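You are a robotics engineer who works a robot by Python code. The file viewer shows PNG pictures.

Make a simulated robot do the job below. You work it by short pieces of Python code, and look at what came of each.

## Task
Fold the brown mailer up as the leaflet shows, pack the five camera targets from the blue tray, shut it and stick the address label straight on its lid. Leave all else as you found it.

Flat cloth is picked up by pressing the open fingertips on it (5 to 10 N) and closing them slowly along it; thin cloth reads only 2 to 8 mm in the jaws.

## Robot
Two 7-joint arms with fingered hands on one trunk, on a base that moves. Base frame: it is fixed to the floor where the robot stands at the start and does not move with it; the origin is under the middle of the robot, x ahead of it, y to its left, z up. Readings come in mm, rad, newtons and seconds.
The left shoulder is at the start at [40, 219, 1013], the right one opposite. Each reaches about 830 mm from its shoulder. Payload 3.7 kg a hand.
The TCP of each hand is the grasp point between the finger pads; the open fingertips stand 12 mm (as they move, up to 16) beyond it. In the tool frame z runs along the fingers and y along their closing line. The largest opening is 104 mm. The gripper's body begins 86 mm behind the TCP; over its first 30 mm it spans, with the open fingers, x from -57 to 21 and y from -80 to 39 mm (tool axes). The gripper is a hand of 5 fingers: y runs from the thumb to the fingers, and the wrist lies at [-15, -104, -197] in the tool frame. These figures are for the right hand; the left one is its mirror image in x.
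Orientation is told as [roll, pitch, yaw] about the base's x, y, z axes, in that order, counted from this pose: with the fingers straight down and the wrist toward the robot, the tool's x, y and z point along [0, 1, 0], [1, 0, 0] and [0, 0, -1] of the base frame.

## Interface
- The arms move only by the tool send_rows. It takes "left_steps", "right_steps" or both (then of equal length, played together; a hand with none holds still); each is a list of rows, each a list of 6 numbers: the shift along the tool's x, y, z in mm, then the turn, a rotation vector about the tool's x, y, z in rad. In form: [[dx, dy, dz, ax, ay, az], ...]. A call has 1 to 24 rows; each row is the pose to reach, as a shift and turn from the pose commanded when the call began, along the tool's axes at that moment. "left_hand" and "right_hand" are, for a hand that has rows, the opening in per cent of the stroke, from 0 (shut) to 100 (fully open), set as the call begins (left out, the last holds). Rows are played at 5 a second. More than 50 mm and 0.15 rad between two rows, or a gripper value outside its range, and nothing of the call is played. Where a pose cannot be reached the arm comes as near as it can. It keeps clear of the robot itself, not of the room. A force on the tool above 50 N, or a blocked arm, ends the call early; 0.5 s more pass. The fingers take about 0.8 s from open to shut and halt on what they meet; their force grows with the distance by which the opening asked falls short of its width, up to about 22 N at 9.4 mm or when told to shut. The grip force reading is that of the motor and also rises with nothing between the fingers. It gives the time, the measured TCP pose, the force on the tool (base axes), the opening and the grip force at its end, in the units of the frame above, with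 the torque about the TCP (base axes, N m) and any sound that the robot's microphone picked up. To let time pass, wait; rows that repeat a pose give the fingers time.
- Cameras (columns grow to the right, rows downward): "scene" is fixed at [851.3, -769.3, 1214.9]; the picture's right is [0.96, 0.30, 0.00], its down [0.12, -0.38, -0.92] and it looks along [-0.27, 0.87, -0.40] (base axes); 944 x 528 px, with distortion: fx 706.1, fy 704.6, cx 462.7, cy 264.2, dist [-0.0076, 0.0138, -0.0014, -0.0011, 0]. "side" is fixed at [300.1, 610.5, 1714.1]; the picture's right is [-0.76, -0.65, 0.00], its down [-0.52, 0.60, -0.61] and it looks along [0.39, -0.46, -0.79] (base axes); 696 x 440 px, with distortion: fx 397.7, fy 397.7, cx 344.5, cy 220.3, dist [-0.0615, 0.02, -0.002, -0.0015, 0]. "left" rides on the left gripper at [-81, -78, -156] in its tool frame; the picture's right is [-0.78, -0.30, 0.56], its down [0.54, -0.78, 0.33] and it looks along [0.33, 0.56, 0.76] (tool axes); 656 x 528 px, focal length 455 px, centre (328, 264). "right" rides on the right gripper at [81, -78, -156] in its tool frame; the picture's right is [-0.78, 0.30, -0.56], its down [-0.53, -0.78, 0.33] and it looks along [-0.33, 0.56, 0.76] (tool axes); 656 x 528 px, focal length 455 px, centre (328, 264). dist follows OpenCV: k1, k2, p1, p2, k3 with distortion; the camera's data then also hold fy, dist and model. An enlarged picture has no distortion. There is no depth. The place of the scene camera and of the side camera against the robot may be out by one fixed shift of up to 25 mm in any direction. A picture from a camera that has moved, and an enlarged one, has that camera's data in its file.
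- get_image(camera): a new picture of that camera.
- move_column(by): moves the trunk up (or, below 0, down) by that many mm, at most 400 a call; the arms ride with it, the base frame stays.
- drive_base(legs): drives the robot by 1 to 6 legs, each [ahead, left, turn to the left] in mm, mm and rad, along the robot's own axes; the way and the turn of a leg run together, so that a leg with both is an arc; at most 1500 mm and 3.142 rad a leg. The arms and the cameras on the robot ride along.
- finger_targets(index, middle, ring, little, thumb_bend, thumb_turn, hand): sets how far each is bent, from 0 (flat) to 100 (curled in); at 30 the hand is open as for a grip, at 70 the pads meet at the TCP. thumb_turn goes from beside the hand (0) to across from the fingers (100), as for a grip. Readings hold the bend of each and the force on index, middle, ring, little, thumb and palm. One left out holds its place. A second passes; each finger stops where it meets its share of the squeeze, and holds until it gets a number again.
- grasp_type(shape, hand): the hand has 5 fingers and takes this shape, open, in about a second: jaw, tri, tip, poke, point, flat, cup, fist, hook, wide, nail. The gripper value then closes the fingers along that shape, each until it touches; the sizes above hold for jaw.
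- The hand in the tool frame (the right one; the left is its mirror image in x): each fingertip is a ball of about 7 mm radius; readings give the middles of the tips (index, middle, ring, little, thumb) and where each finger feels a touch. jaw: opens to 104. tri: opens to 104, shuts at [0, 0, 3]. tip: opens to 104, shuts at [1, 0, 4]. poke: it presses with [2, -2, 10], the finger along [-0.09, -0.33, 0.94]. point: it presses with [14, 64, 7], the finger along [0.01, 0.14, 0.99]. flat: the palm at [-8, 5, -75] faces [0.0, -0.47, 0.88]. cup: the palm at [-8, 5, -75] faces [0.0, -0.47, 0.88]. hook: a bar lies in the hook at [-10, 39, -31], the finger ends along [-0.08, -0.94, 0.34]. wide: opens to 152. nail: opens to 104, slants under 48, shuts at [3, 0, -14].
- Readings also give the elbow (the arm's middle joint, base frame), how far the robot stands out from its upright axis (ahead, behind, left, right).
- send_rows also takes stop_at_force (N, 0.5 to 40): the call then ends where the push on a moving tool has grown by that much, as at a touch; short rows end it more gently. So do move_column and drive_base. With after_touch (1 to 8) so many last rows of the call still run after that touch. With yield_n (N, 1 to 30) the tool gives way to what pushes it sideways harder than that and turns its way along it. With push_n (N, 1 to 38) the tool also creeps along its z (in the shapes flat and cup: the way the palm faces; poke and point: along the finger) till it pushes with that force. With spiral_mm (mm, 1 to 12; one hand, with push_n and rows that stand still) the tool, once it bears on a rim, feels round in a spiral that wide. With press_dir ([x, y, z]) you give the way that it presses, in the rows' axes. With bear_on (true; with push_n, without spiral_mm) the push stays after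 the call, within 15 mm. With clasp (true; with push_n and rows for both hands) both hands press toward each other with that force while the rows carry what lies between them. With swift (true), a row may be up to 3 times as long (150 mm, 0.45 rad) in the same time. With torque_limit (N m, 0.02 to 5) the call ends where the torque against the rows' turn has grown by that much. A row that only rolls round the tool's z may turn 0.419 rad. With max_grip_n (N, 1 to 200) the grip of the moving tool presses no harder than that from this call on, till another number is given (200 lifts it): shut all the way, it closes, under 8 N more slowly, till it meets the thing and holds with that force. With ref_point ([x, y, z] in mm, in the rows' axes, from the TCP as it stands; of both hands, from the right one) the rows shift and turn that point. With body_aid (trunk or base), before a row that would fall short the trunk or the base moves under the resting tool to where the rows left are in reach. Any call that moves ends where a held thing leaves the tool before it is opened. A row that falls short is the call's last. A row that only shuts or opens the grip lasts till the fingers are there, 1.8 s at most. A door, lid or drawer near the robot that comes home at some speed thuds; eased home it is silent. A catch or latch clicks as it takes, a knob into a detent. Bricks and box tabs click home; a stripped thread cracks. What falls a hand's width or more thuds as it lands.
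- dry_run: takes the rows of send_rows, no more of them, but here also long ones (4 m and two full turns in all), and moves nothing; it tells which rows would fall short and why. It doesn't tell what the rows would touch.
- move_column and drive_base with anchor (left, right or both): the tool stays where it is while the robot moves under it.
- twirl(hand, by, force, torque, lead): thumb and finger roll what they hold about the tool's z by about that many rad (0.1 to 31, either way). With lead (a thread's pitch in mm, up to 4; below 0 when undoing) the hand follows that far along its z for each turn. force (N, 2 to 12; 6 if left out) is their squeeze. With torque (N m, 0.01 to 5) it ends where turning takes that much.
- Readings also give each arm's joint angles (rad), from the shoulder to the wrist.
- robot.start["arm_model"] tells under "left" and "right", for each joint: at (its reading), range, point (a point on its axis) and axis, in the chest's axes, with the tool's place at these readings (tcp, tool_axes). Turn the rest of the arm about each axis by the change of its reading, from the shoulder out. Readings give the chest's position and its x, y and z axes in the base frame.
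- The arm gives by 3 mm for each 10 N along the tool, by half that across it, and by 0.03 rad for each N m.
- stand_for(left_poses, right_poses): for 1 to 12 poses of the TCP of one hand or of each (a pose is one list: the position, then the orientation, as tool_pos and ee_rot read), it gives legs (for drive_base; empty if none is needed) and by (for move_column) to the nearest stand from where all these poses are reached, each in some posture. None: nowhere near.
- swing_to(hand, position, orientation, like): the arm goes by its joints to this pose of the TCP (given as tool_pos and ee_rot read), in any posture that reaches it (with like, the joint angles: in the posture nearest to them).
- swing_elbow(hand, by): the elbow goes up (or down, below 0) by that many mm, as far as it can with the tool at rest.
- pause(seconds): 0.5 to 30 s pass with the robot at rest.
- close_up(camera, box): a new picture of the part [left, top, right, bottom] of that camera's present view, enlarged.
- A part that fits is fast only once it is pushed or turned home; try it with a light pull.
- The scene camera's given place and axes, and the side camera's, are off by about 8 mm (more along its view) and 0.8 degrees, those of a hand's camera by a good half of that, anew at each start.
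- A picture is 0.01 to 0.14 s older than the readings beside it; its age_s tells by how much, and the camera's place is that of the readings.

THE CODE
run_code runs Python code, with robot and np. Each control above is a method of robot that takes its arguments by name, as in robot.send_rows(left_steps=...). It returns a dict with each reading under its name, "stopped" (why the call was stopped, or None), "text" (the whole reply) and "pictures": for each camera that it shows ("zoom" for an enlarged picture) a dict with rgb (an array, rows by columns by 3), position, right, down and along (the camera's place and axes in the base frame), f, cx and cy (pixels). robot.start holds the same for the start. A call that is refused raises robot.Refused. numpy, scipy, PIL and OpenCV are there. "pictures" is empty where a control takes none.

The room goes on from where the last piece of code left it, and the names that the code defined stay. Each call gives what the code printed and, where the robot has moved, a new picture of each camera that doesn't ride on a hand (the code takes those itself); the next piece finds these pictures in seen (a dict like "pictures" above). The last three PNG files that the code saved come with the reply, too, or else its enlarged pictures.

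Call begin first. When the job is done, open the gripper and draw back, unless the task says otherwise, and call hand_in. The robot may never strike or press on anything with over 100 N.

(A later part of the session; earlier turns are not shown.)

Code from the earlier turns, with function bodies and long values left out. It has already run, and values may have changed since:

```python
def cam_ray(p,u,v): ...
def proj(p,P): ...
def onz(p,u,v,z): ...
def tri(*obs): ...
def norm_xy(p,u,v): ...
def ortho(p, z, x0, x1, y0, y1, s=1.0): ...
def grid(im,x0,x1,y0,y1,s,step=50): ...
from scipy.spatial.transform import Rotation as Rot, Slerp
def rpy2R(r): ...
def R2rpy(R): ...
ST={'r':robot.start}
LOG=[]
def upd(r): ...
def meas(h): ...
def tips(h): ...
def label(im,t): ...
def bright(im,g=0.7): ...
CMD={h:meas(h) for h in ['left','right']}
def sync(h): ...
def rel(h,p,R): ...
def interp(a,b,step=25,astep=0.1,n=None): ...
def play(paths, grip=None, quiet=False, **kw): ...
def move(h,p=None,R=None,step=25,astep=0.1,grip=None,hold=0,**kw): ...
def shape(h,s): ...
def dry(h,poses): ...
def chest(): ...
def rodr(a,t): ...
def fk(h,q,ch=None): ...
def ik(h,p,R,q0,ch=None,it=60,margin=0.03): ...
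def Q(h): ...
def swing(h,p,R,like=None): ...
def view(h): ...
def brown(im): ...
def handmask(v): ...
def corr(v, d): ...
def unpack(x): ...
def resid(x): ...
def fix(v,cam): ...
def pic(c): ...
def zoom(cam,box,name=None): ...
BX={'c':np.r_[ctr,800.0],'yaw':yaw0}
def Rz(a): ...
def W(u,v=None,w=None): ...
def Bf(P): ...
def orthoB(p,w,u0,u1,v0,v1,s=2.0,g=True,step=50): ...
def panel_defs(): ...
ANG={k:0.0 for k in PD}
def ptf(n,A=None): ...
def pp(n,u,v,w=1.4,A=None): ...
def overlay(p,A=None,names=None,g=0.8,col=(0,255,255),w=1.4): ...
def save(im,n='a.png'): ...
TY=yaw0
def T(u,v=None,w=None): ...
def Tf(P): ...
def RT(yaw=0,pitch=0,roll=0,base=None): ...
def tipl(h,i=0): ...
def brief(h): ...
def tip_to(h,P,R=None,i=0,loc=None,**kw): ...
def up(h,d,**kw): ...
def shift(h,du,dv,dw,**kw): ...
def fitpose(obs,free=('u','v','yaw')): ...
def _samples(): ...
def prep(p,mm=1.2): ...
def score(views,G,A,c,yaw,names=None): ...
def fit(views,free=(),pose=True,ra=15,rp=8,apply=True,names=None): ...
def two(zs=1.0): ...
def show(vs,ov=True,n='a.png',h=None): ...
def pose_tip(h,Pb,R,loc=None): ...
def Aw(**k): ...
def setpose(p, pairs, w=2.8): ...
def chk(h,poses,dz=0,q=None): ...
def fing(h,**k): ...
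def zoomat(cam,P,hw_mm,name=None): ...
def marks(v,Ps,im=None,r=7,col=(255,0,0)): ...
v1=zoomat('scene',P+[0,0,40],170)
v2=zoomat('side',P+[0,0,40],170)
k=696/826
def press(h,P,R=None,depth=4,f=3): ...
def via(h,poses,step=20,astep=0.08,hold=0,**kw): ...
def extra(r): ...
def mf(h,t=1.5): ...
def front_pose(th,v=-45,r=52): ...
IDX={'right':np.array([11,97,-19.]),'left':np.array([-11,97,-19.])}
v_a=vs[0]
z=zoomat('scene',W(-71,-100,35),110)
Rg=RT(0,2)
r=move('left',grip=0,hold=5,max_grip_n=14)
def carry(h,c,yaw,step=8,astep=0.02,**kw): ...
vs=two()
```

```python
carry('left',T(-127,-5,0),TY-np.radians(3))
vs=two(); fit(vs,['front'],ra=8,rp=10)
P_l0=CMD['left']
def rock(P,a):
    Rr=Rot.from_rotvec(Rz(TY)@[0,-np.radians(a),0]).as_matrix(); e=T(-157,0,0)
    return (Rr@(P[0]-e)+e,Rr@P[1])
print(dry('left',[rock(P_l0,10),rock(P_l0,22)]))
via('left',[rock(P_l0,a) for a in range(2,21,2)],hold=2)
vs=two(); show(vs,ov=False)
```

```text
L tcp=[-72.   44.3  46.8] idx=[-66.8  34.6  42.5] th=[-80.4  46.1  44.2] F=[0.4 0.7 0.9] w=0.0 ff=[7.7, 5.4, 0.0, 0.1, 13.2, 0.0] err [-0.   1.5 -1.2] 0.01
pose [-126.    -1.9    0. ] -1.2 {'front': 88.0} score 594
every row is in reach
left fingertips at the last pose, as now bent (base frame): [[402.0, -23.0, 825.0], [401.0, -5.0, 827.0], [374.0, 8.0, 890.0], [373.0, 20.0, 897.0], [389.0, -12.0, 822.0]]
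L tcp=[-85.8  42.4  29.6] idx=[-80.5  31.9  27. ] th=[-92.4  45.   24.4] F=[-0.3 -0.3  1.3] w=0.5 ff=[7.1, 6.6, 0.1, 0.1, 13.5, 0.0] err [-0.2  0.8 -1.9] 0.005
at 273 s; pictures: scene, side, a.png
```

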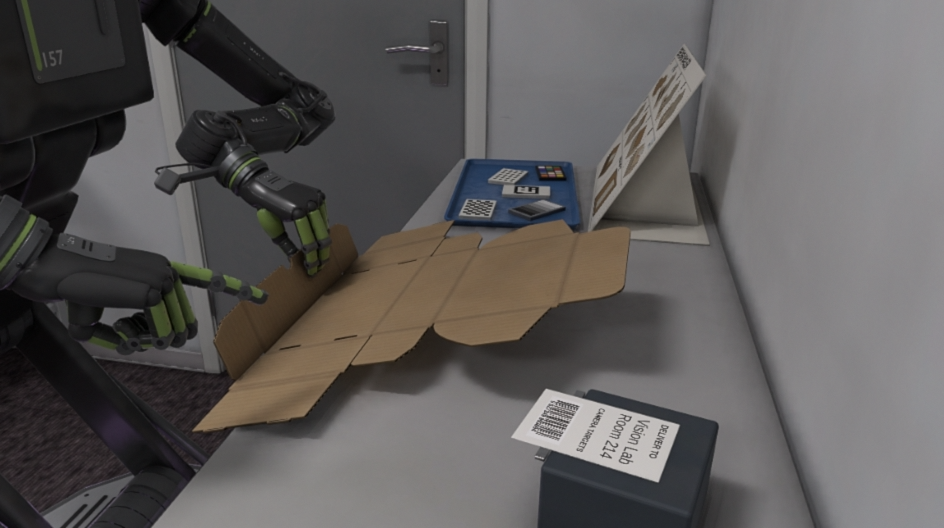

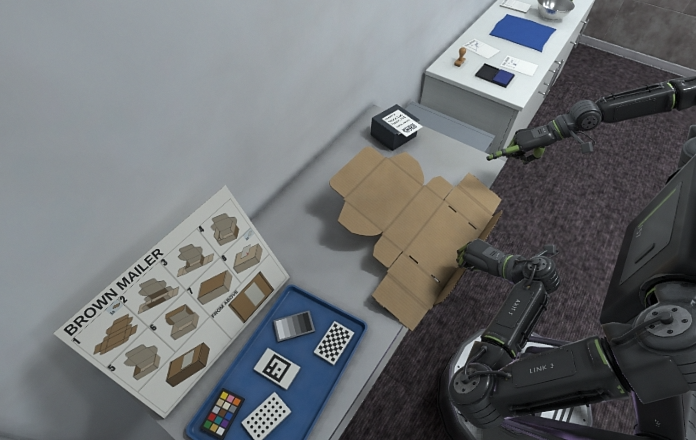

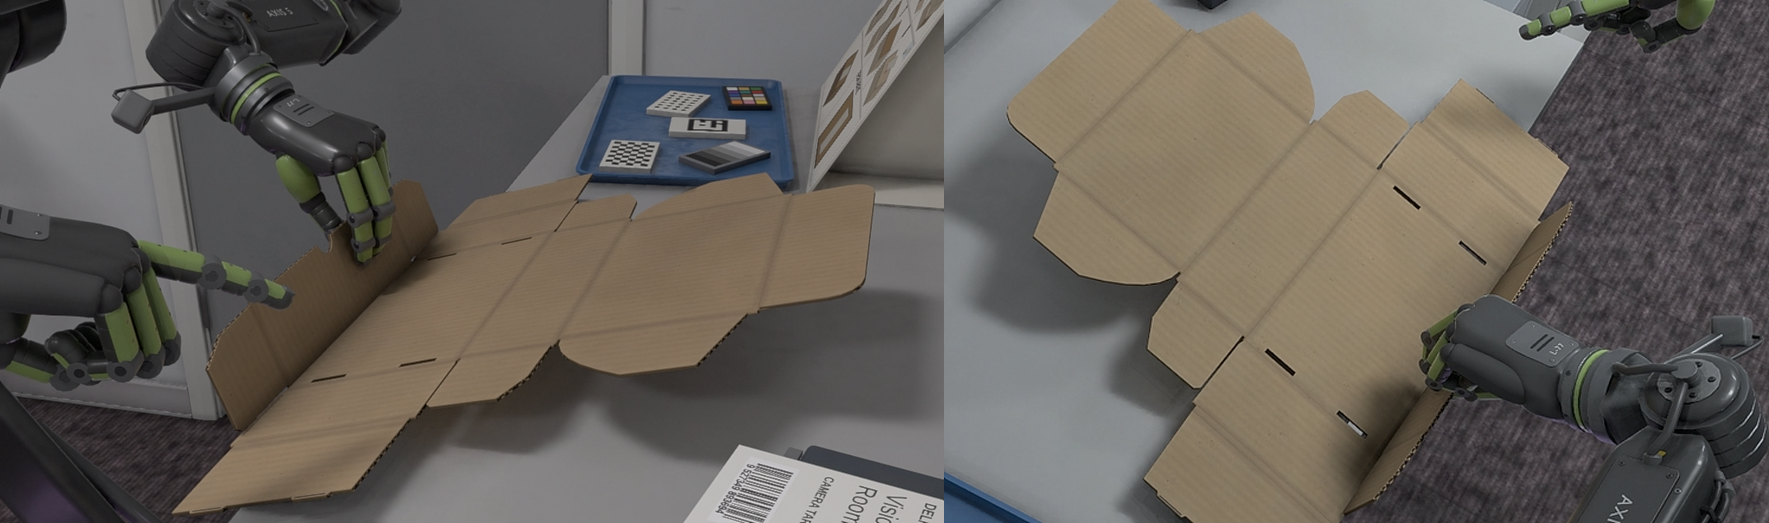

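```python
lg=[l for l in LOG if abs(l['time_s']-151)<1.2][-1]; pH,RH=np.array(lg['right_tool_pos']),rpy2R(lg['right_ee_rot'])
for nme,a,b in [('thIP',(422,319),(1398,321)),('thMCP',(325,272),(1492,285)),('iPIP',(620,210),(1247,262)),('iDIP',(677,246),(1187,286)),('mPIP',(565,290),(1278,270)),('tip',(712,261),(1146,290))]:
    X,e=tri((v1,*a),(v2,(b[0]-944)*k,b[1]*k)); print(nme,(RH.T@(X-pH)).round(0),e)
kk=696/826
print(Tf(tri((vs[0],697,365),(vs[1],(1252-944)*kk,14*kk))[0]), Tf(tri((vs[0],757,311),(vs[1],(1190-944)*kk,33*kk))[0]), Tf(tri((vs[0],556,343),(vs[1],(1311-944)*kk,123*kk))[0]))
```

```text
thIP [  8. -19. -22.] [1.7, 1.7]
thMCP [  8. -46. -49.] [2.6, 2.6]
iPIP [ 15.  62. -41.] [2.0, 2.0]
iDIP [ 14.  79. -22.] [1.8, 1.8]
mPIP [ -9.  35. -24.] [1.2, 1.2]
tip [ 10.  92. -14.] [0.5, 0.5]
[ 104.37  -181.587   80.7  ] [ 134.334 -118.639   89.   ] [   2.333 -119.202   50.9  ]
at 273 s; pictures: none, as the robot has not moved
```

```python
def ptT(h,Pt,yaw,pitch,roll=0,loc=None):
    R=RT(yaw,pitch,roll,base=TY); loc=IDX[h] if loc is None else np.array(loc,float); return (T(Pt)-R@loc,R)
ps=[ptT('right',(30,-260,130),60,-5),ptT('right',(55,-225,60),65,-5),ptT('right',(58,-215,27),65,-5),ptT('right',(85,-145,25),65,-5)]
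chk('right',ps); print(dry('right',ps))
via('right',ps[:2],step=20); via('right',ps[2:],step=8,hold=1,stop_at_force=4)
vs=two(); show(vs,ov=False)
```

```text
q [ 1.31  0.95 -1.45  0.99  2.19 -1.08 -1.24] err 0.0 0.0 elbow [-345. -451.  338.] wrist [ -56. -460.  290.]
 q [ 1.22  0.65 -1.42  0.55  2.25 -1.15 -1.51] err 0.0 0.0 elbow [-291. -382.  300.] wrist [ -13. -432.  220.]
 q [ 1.18  0.55 -1.4   0.38  2.27 -1.16 -1.61] err 0.1 0.0 elbow [-279. -352.  283.] wrist [ -10. -422.  187.]
 q [ 1.2   0.35 -1.42  0.23  2.25 -1.13 -1.58] err 0.1 0.0 elbow [-255. -296.  281.] wrist [  17. -352.  185.]
every row is in reach
right fingertips at the last pose, as now bent (base frame): [[706.0, -171.0, 830.0], [693.0, -273.0, 845.0], [706.0, -282.0, 852.0], [717.0, -288.0, 859.0], [679.0, -267.0, 839.0]]
R tcp=[ 154.5 -307.1   32.2] idx=[ 181.3 -216.2   63.9] th=[ 146.2 -311.1   72.7] F=[-0.2  0.6  0. ] w=85.7 ff=[0.1, 0.1, 0.1, 0.0, 0.0, 0.0] err [-3.4  3.1 -0.4] 0.007
R tcp=[ 183.4 -229.3   -2.9] idx=[ 210.1 -138.5   30.2] th=[ 175.3 -233.1   37.7] F=[ 0.6 -0.3  0.4] w=85.7 ff=[0.3, 0.1, 0.0, 0.0, 0.0, 0.1] err [-2.5  0.4 -0.5] 0.004
at 282 s; pictures: scene, side, a.png
```

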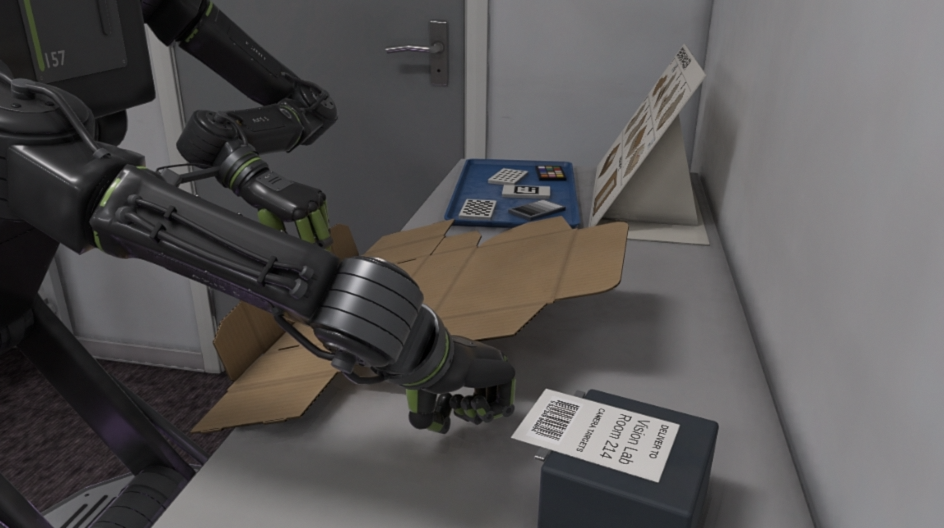

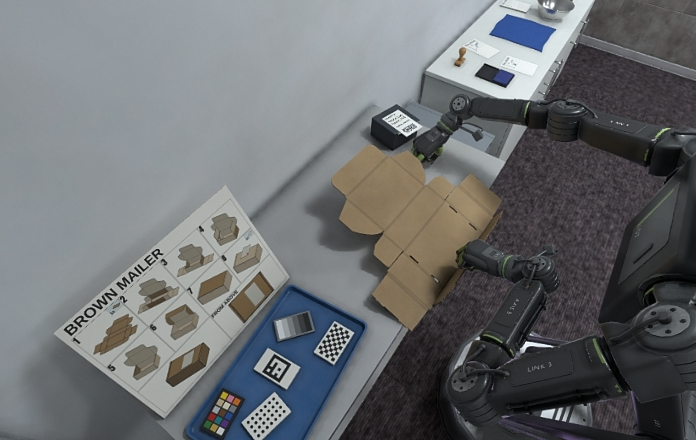

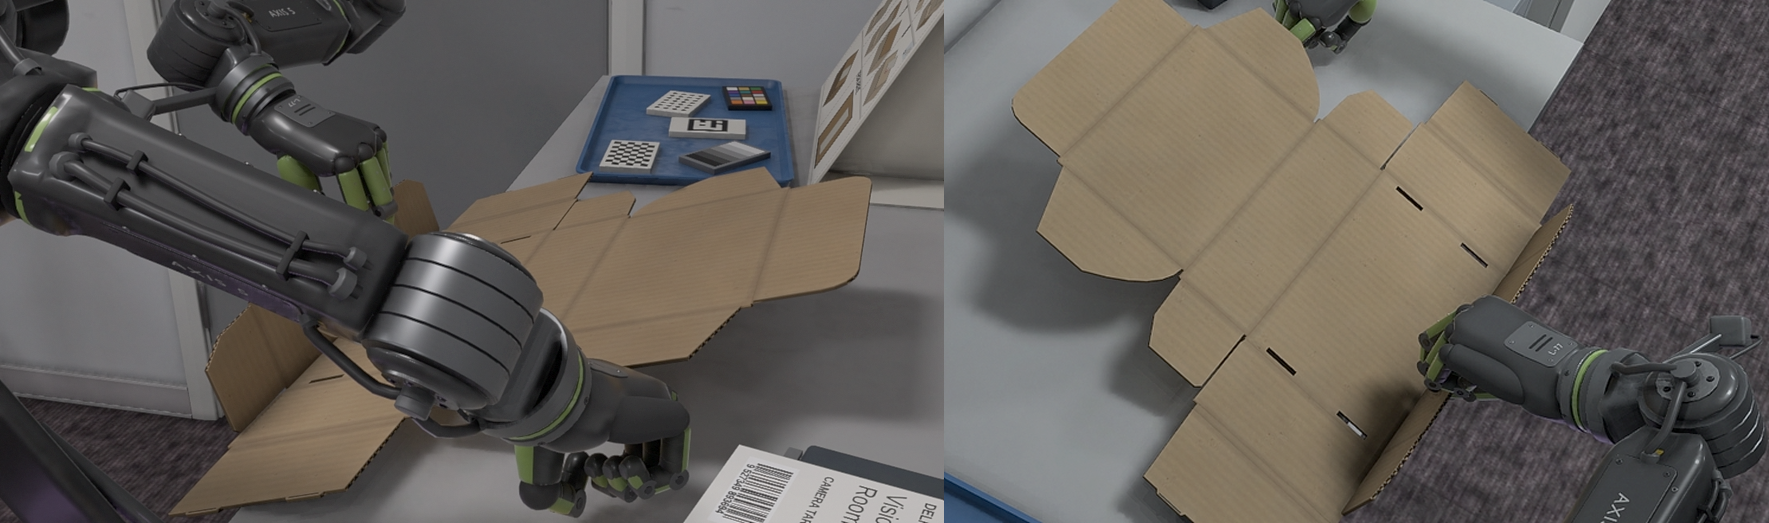

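```python
via('right',[ptT('right',(82,-156,22),65,-6)],step=4,quiet=True)
via('left',[rock(P_l0,a) for a in range(19,10,-1)],hold=2)
print(brief('right'))
move('left',grip=25,hold=5)
a=pic('right'); vs=two(); show([a,vs[1]],ov=False)
```

```text
L tcp=[-79.7  43.5  38.7] idx=[-76.1  34.   36.1] th=[-87.1  45.1  34.6] F=[-0.6  0.8  0.4] w=0.0 ff=[9.1, 3.8, 0.0, 0.0, 13.2, 0.1] err [ 0.3  1.8 -0.8] 0.004
R tcp=[ 182.6 -238.8   -6.6] idx=[ 211.3 -145.6   34.2] th=[ 174.3 -243.3   33.8] F=[ 0.  -0.7 -0.4] w=89.6 ff=[0.7, 0.0, 0.1, 0.0, 0.1, 0.0]
L tcp=[-79.8  43.5  39.2] idx=[-62.   29.   37.8] th=[-99.   49.1  33.2] F=[0.3 0.3 2.2] w=28.1 ff=[0.0, 0.1, 1.6, 0.0, 0.1, 0.0] err [ 0.2  1.8 -0.3] 0.006
at 288 s; pictures: scene, side, a.png
```

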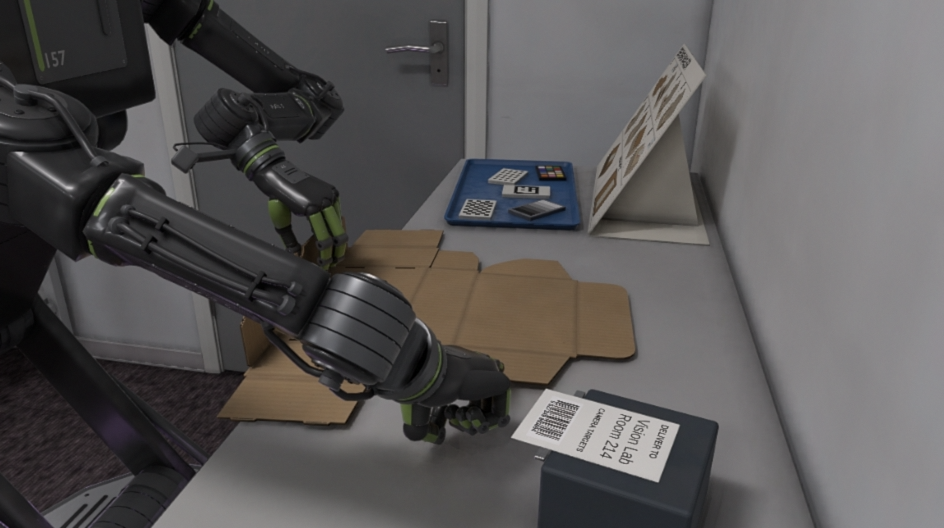

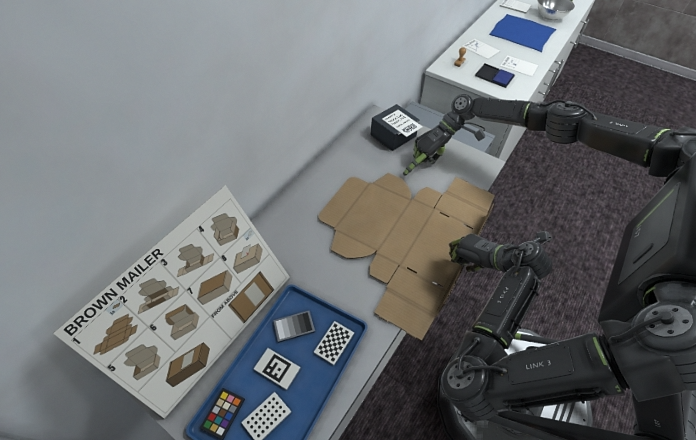

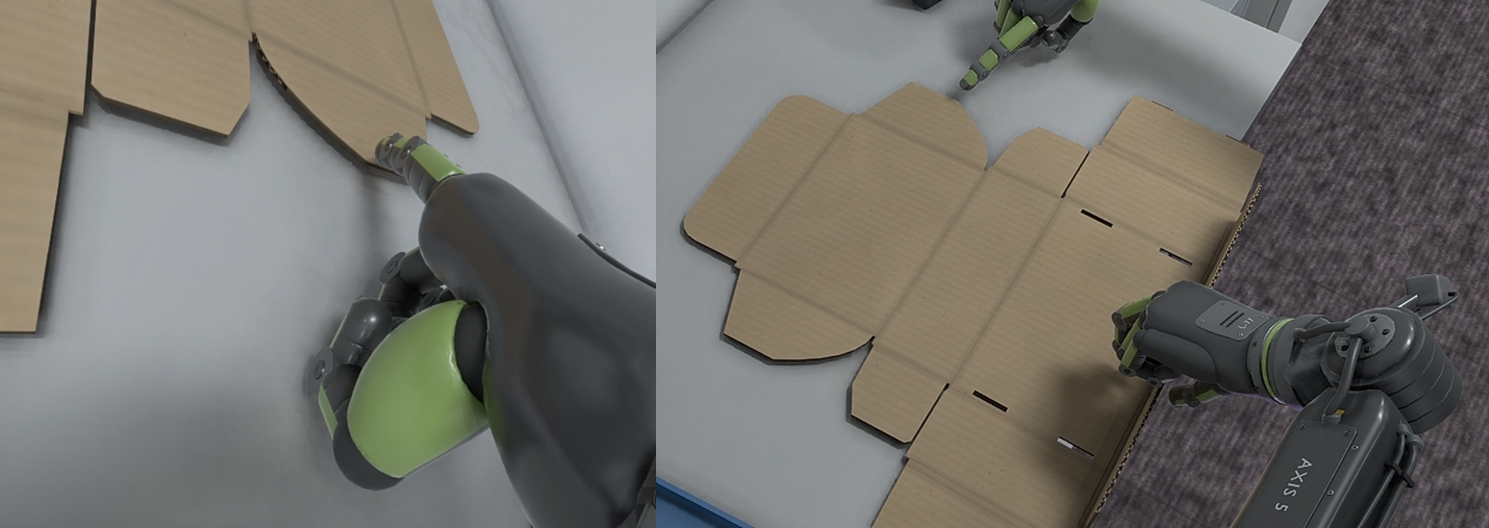

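```python
via('right',[ptT('right',(50,-225,45),65,-5)],step=12,quiet=True)
via('left',[rock(P_l0,5),P_l0],step=5,grip={'left':35})
up('left',70,step=15)
BX['yaw']=TY+np.radians(4); BX['c']=T(-128,5,0)
vs=two(); fit(vs,['front'],ra=8,rp=16); fit(vs,['front','back','lid'],ra=5,rp=4); show(vs)
```

```text
L tcp=[-71.1  41.8  45.8] idx=[-48.8  26.9  41.7] th=[-97.1  48.5  43.6] F=[-0.4  0.1  0.5] w=37.3 ff=[0.1, 0.0, 0.0, 0.0, 0.1, 0.1] err [ 0.6 -0.  -2.2] 0.008
L tcp=[-72.2  41.4 116.8] idx=[-50.   26.5 112.8] th=[-98.2  48.1 114.6] F=[-0.4 -0.3  0. ] w=37.3 ff=[0.0, 0.1, 0.0, 0.0, 0.1, 0.1] err [-0.5 -0.5 -1.2] 0.008
pose [-131.1   11.4    0. ] 3.3 {'front': 84.6} score 524
pose [-131.    11.2    0. ] 3.2 {'front': 84.4, 'back': 0.7, 'lid': -0.6} score 527
at 293 s; pictures: scene, side, a.png
```

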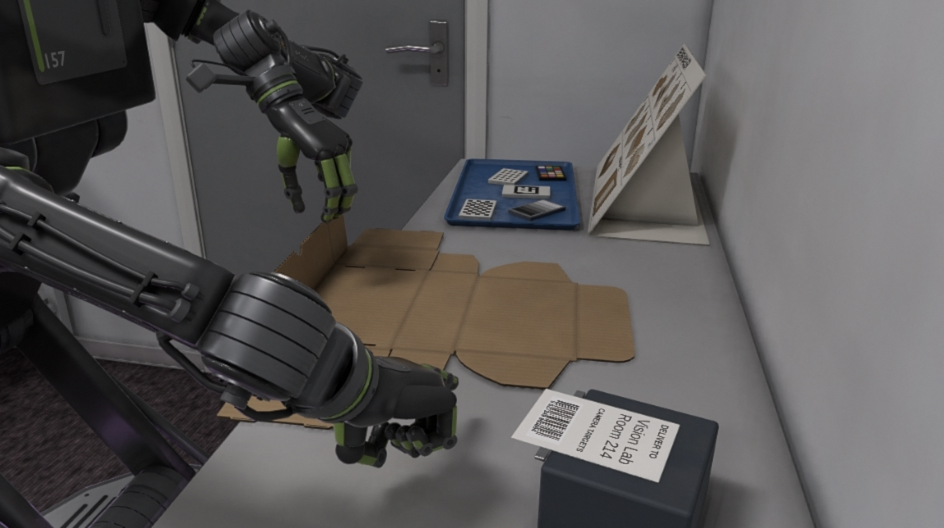

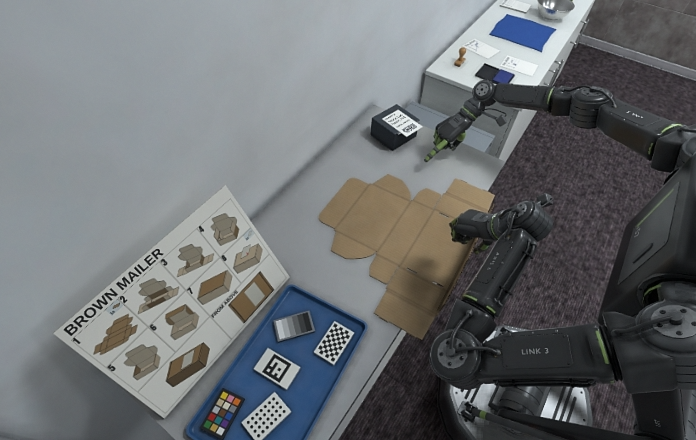

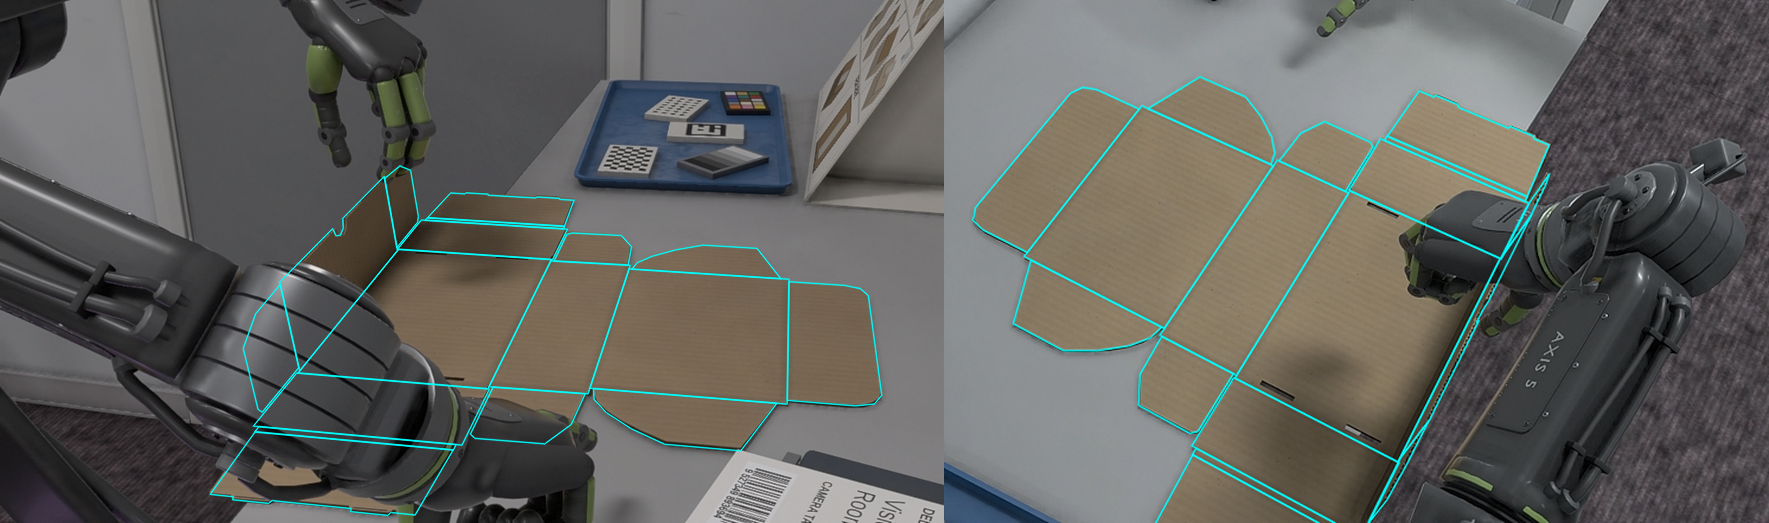

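```python
up('left',40,step=15,quiet=True)
shape('left','jaw'); move('left',grip=100,hold=2,quiet=True)
Rk=RT(-45,0)
move('left',W(-13,3,130),Rk,quiet=True)
via('right',[ptT('right',(20,-240,70),65,-5)],step=12,quiet=True)
r=upd(robot.drive_base(legs=[[45,0,0]],anchor='both')); print(extra(r),r['stopped'],r['chest position']); sync('left'); sync('right')
move('left',W(-13,3,60),Rk,step=15,quiet=True); move('left',W(-13,3,24),Rk,step=8,hold=1); print(Bf(tips('left')))
move('left',W(-13,3,5),step=1.5,stop_at_force=3); up('left',-3,step=1.5,hold=2); print(ST['r'].get('left_touch'))
P_l0=CMD['left']; print(dry('left',[rock(P_l0,10),rock(P_l0,22)]))
vs=two(); show(vs)
```

```text
None [79.1, -74.5, 1186.4]
L tcp=[-12.5   5.6  24.3] idx=[ 25.9 -40.6  21.3] th=[-54.6  47.1  22. ] F=[-0.7 -0.2 -0.1] w=96.9 ff=[0.1, 0.0, 0.0, 0.0, 0.0, 0.0] err [0.1 2.7 0.3] 0.006
[[ 25.903 -40.641  21.252]
 [ 36.67  -28.205  20.231]
 [ 48.684 -16.343  23.515]
 [ 58.482  -4.644  43.688]
 [-54.622  47.123  22.02 ]]
STOPPED stopped in row 9 (left hand): the force on the tool changed by as much as was asked; the commanded pose now lies on the row's line, as far along as the tool got
L tcp=[-12.2   4.   15.1] idx=[ 26.2 -42.4  12.2] th=[-54.2  45.5  12.7] F=[0.5 0.9 0.6] w=96.9 ff=[0.0, 0.9, 0.0, 0.0, 0.0, 0.0] err [0. 0. 0.] 0.0
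L tcp=[-12.1   1.   13.4] idx=[ 26.2 -45.4  10.9] th=[-54.1  42.6  10.6] F=[-1.5  0.5  5.8] w=96.8 ff=[0.0, 5.3, 0.0, 0.1, 0.0, 0.1] err [ 0.5 -2.9  1.3] 0.007
[None, [9.2, 60.8, 11.9], None, None, None]
every row is in reach
left fingertips at the last pose, as now bent (base frame): [[504.0, -76.0, 828.0], [513.0, -61.0, 831.0], [521.0, -49.0, 838.0], [521.0, -36.0, 860.0], [418.0, -1.0, 797.0]]
at 309 s; pictures: scene, side, a.png
```

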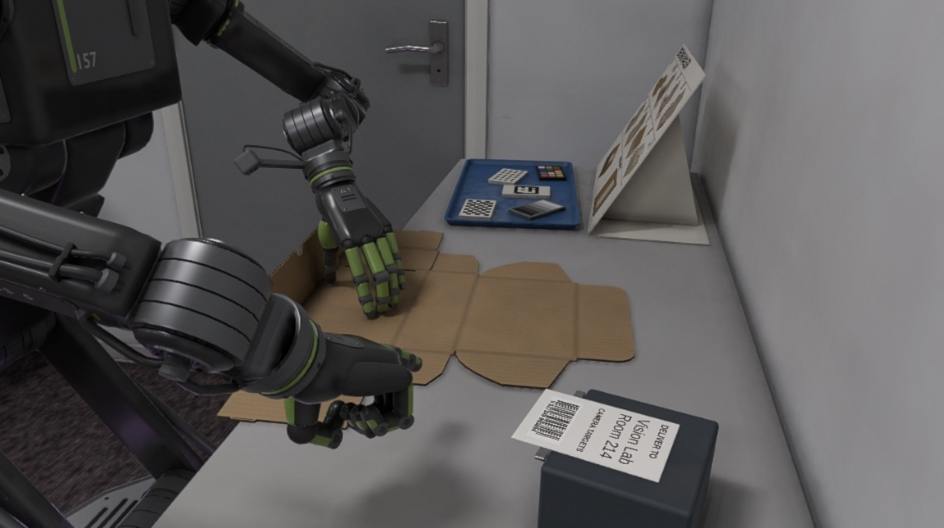

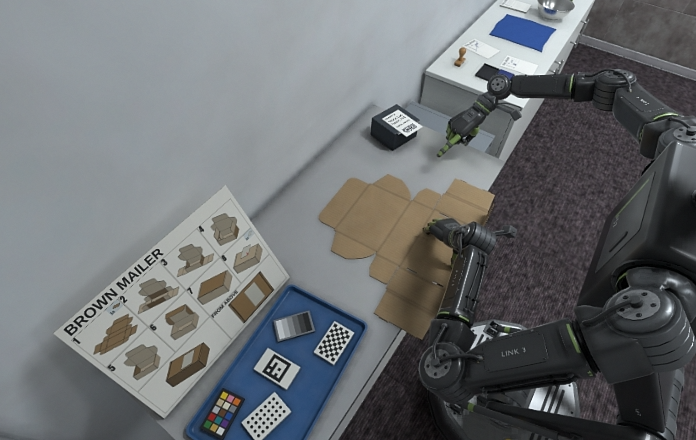

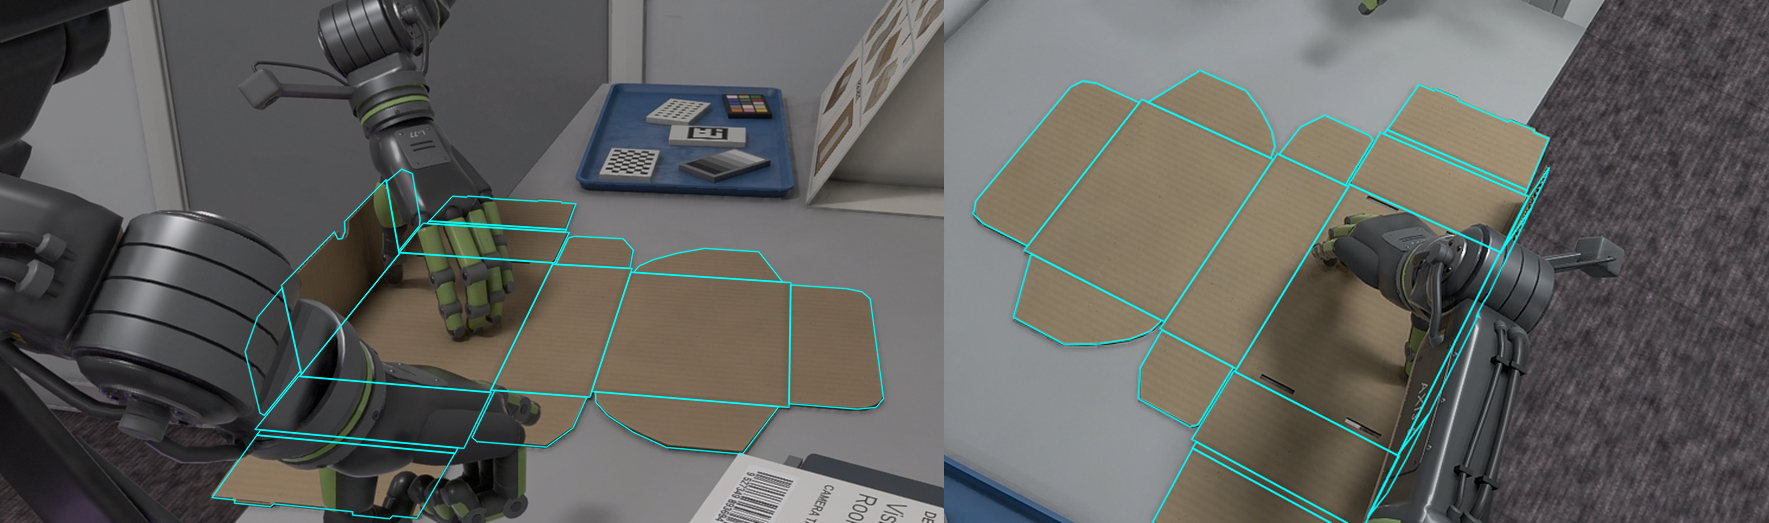

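```python
via('left',[rock(P_l0,a) for a in np.arange(1.5,9.1,1.5)],hold=2)
via('left',[rock(P_l0,a) for a in np.arange(10.5,18.1,1.5)],hold=2)
vs=two(); a=pic('right'); show([vs[0],vs[1]],ov=False); show([a],ov=False,n='b.png')
```

```text
L tcp=[-12.9   3.4  13.2] idx=[ 25.8 -42.7  16.3] th=[-54.2  44.9   5.1] F=[-0.8  0.3  4.7] w=94.7 ff=[0.0, 0.7, 0.1, 0.0, 4.2, 0.0] err [ 1.5 -0.5 -0.9] 0.01
L tcp=[-16.6   4.2  16.7] idx=[ 21.  -42.   25.9] th=[-54.8  44.3   1.5] F=[-1.   0.4  2.6] w=93.4 ff=[0.0, 0.1, 0.0, 0.0, 2.8, 0.1] err [-0.  -0.1  1. ] 0.013
at 315 s; pictures: scene, side, a.png, b.png
```

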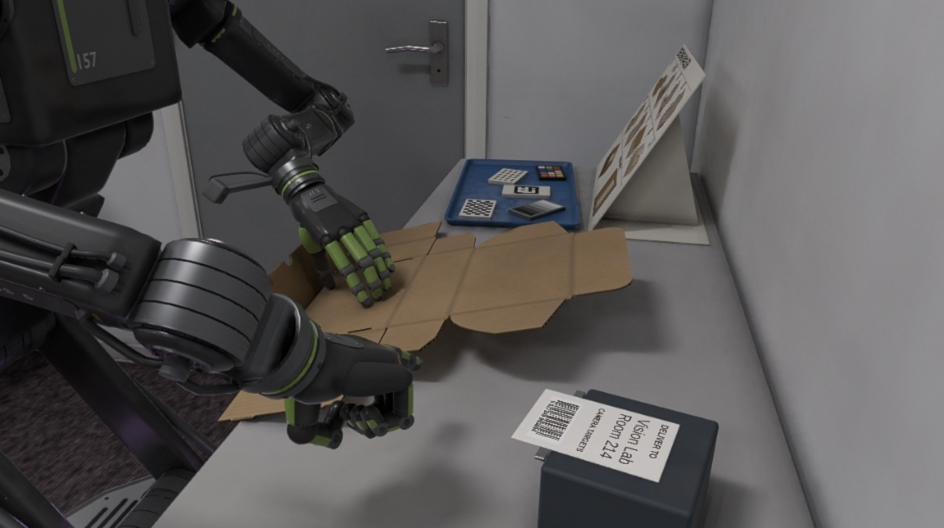

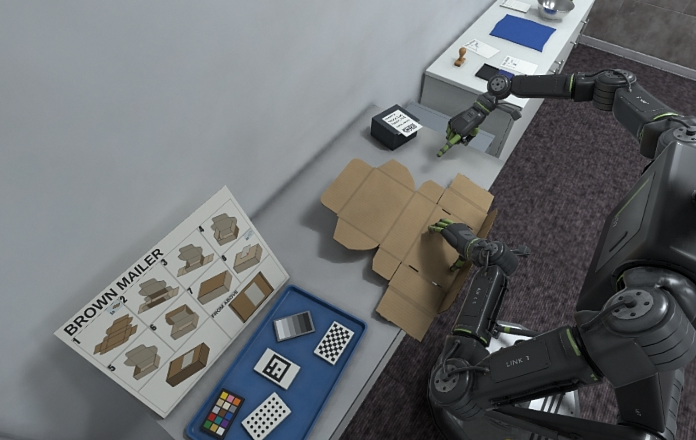

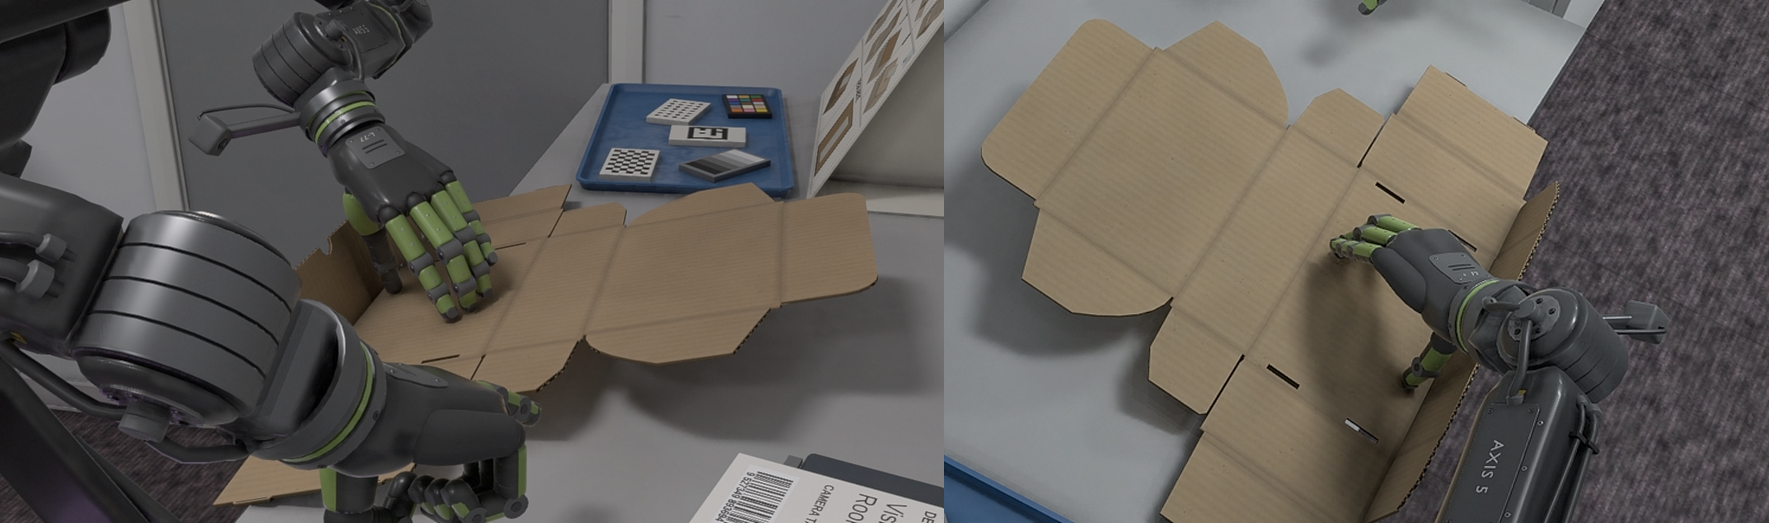

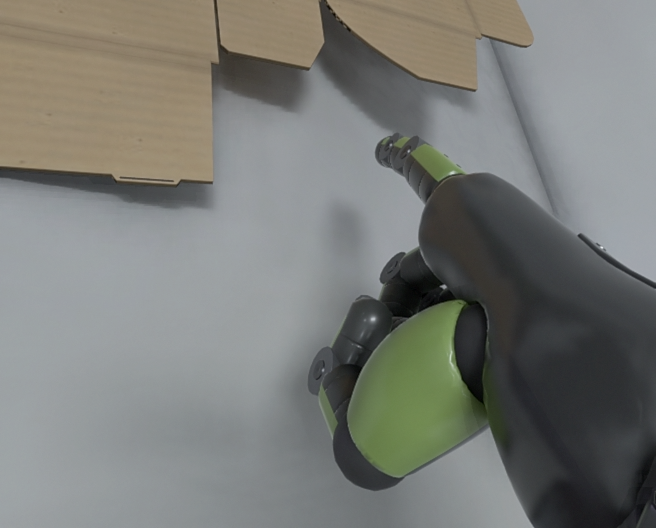

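```python
A1=Tf(tri((vs[0],655,362),(vs[1],(1258-944)*kk,50*kk),(a,417,77))[0]); A2=Tf(tri((vs[0],733,353),(vs[1],(1216-944)*kk,22*kk),(a,475,88))[0]); print(A1,A2)
mid=(A1+A2)/2
tipP=np.array([mid[0]+12,mid[1]+45,27]); print(tipP)
ps=[ptT('right',(tipP[0]-22,tipP[1]-75,45),75,-5),ptT('right',(tipP[0]-18,tipP[1]-65,27),75,-5),ptT('right',tipP,75,-5)]
chk('right',ps); print(dry('right',ps))
via('right',ps[:1],step=15,quiet=True); via('right',ps[1:],step=8,hold=1,stop_at_force=4)
via('left',[rock(P_l0,a) for a in np.arange(16.5,-0.1,-1.5)],hold=1,quiet=True); up('left',-4,step=1.5,hold=2); print(brief('right'))
vs=two(); a=pic('right'); show([a,vs[1]],ov=False)
```

```text
[  74.66  -142.762   62.9  ] [ 121.733 -140.3     74.7  ]
[110.196 -96.531  27.   ]
 q [ 1.24  0.45 -1.46  0.3   2.29 -1.28 -1.7 ] err 0.1 0.0 elbow [-216. -323.  292.] wrist [  57. -387.  205.]
 q [ 1.22  0.35 -1.45  0.13  2.29 -1.3  -1.77] err 2.8 0.007 elbow [-208. -293.  284.] wrist [  57. -376.  188.]
 q [ 1.22  0.26 -1.46  0.18  2.27 -1.21 -1.67] err 4.4 0.008 elbow [-201. -267.  284.] wrist [  73. -311.  189.]
right hand would fall short: row 3 (row 3: joint 4 at its end (1 is at the shoulder); short by 68.0 mm and 0.0 rad; the last pose is in reach with the trunk moved by -50.0 mm; with body_aid the robot looks for a place from which the rows are in reach)
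right fingertips at the last pose, as now bent (base frame): [[729.0, -122.0, 832.0], [734.0, -225.0, 847.0], [749.0, -232.0, 855.0], [760.0, -235.0, 861.0], [719.0, -222.0, 841.0]]
  >> right hand out of reach, approached as far as the arm can: row 3 (row 3: the arm is stretched; short by 4.0 mm and 0.0 rad)
R tcp=[ 192.6 -279.7    3.2] idx=[ 210.9 -187.1   35.2] th=[ 185.1 -284.3   43.8] F=[-0.4  0.6  0.1] w=85.5 ff=[0.0, 0.0, 0.0, 0.1, 0.1, 0.0] err [-12.6 -67.6   3.6] 0.008
L tcp=[-11.3   4.   13.1] idx=[ 27.4 -42.1  11.6] th=[-53.4  45.7   9.4] F=[-1.3  2.7  9.9] w=96.2 ff=[0.0, 9.9, 0.0, 0.1, 0.9, 0.0] err [0.9 0.2 5. ] 0.024
R tcp=[ 192.5 -279.6    3.8] idx=[ 210.8 -187.    35.6] th=[ 184.9 -284.2   44.4] F=[0.6 0.4 0.2] w=85.5 ff=[0.1, 0.1, 0.0, 0.1, 0.0, 0.0]
at 327 s; pictures: scene, side, a.png
```

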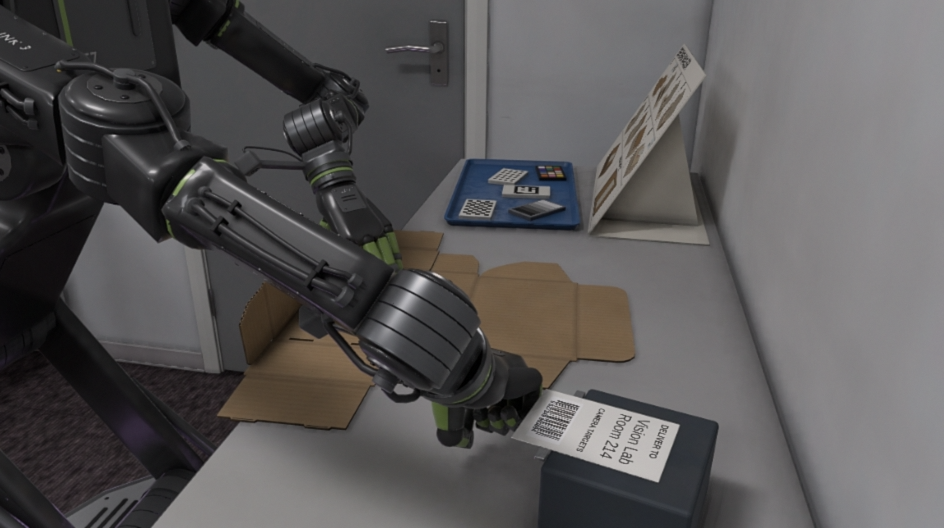

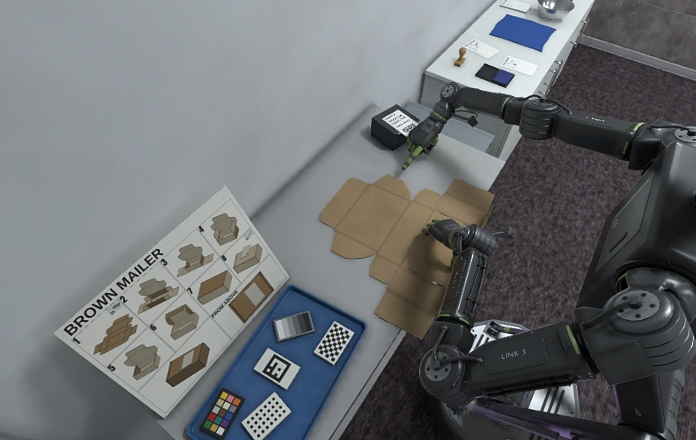

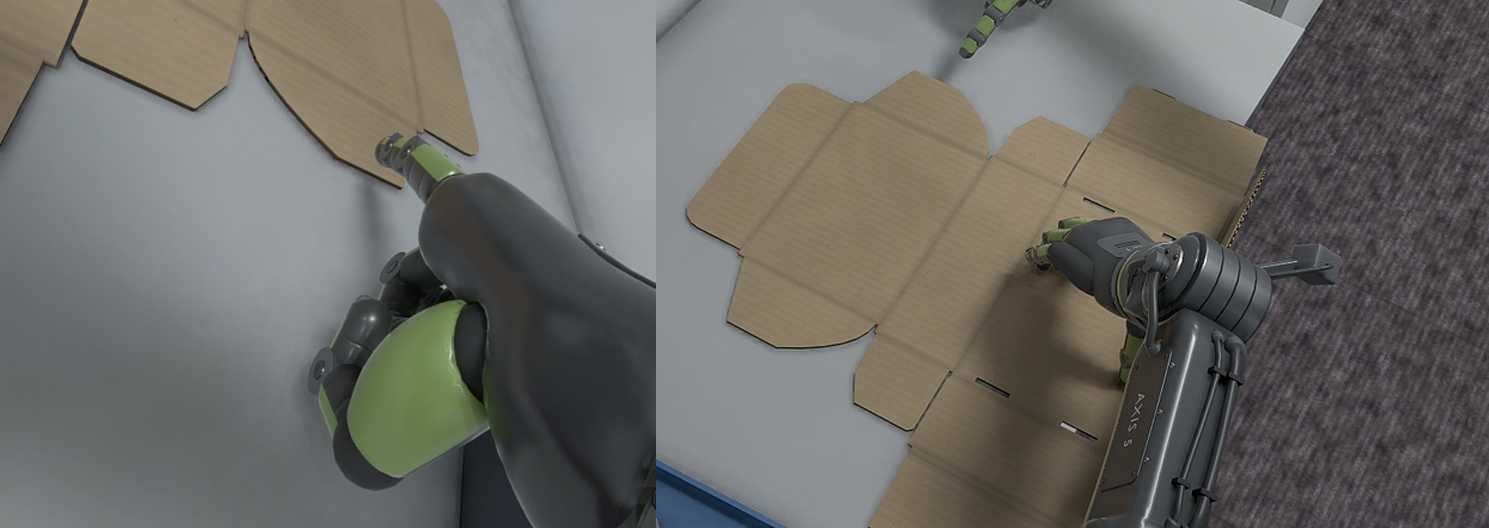

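```python
class Abort(Exception): pass
def play(paths,grip=None,quiet=False,soft=False,**kw):
    n=max(len(v) for v in paths.values())
    paths={h:list(v)+[v[-1]]*(n-len(v)) for h,v in paths.items()}
    i=0
    while i<n:
        j=min(n,i+24); a=dict(kw)
        for h,v in paths.items():
            a[h+'_steps']=[rel(h,*q) for q in v[i:j]]
            if grip and h in grip and i==0: a[h+'_hand']=grip[h]
        r=upd(robot.send_rows(**a))
        e=extra(r)
        if e: print('  >>',e)
        short=('out of reach' in r['text']) or ('short by' in r['text'])
        if r['stopped'] or short or 'push_n' in kw or 'yield_n' in kw:
            for h in paths: sync(h)
        else:
            for h,v in paths.items(): CMD[h]=(np.array(v[j-1][0],float),v[j-1][1])
        if short and not soft:
            for h in paths: print(brief(h))
            raise Abort('fell short')
        if r['stopped']:
            print('STOPPED',r['stopped'][:70])
            if 'stop_at_force' not in kw and not soft: raise Abort('stopped')
            break
        i=j
    if not quiet:
        for h in paths: print(brief(h),'err',((meas(h)[0]-CMD[h][0])@Rz(BX['yaw'])).round(1))
    return r
def need(h,poses):
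    t=dry(h,poses[:24]).split('\n')[0]
    if 'every row' not in t: print(t); raise Abort('dry run')
sync('right')
via('right',[ptT('right',(50,-200,55),70,-5)],step=12,quiet=True)
up('left',16,step=4,quiet=True)
r=upd(robot.move_column(by=-70,anchor='both')); print(extra(r),r['stopped'],r['chest position'])
r=upd(robot.drive_base(legs=[[15,0,0]],anchor='both')); print(extra(r),r['stopped'],r['chest position']); sync('left'); sync('right')
vs=two(); fit(vs,['front'],ra=5,rp=6)
chk('right',ps); print(dry('right',ps))
P_try=(W(-13,3,13),RT(-45,0)); chk('left',[P_try,rock(P_try,20)]); print(dry('left',[P_try,rock(P_try,10),rock(P_try,20)]))
```

```text
None [79.6, -74.9, 1115.2]
 None [93.4, -73.3, 1114.7]
pose [-130.9   10.2    0. ] 3.3 {'front': 84.8, 'back': 0.7, 'lid': -0.6} score 443
 q [ 1.33  0.7  -1.48  0.79  2.22 -1.21 -1.42] err 0.0 0.0 elbow [-232. -393.  257.] wrist [  57. -387.  205.]
 q [ 1.31  0.66 -1.48  0.75  2.23 -1.19 -1.45] err 0.0 0.0 elbow [-226. -383.  248.] wrist [  61. -377.  187.]
 q [ 1.32  0.54 -1.5   0.73  2.2  -1.12 -1.36] err 0.0 0.0 elbow [-206. -349.  247.] wrist [  79. -312.  187.]
every row is in reach
right fingertips at the last pose, as now bent (base frame): [[729.0, -122.0, 832.0], [733.0, -225.0, 846.0], [748.0, -232.0, 854.0], [760.0, -236.0, 861.0], [718.0, -222.0, 840.0]]
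 q [ 0.89  0.52 -1.24  2.17  0.62 -1.36  0.74] err 0.0 0.0 elbow [-256.  375.  141.] wrist [-212.   93.  210.]
 q [ 0.79  0.54 -1.39  2.32  0.08 -1.37  0.8 ] err 0.1 0.0 elbow [-278.  381.  120.] wrist [-281.   93.  179.]
every row is in reach
left fingertips at the last pose, as now bent (base frame): [[505.0, -78.0, 829.0], [515.0, -65.0, 832.0], [523.0, -51.0, 839.0], [523.0, -39.0, 860.0], [418.0, -4.0, 801.0]]
at 338 s; pictures: scene, side, 291_zoom.png, 292_zoom.png
```

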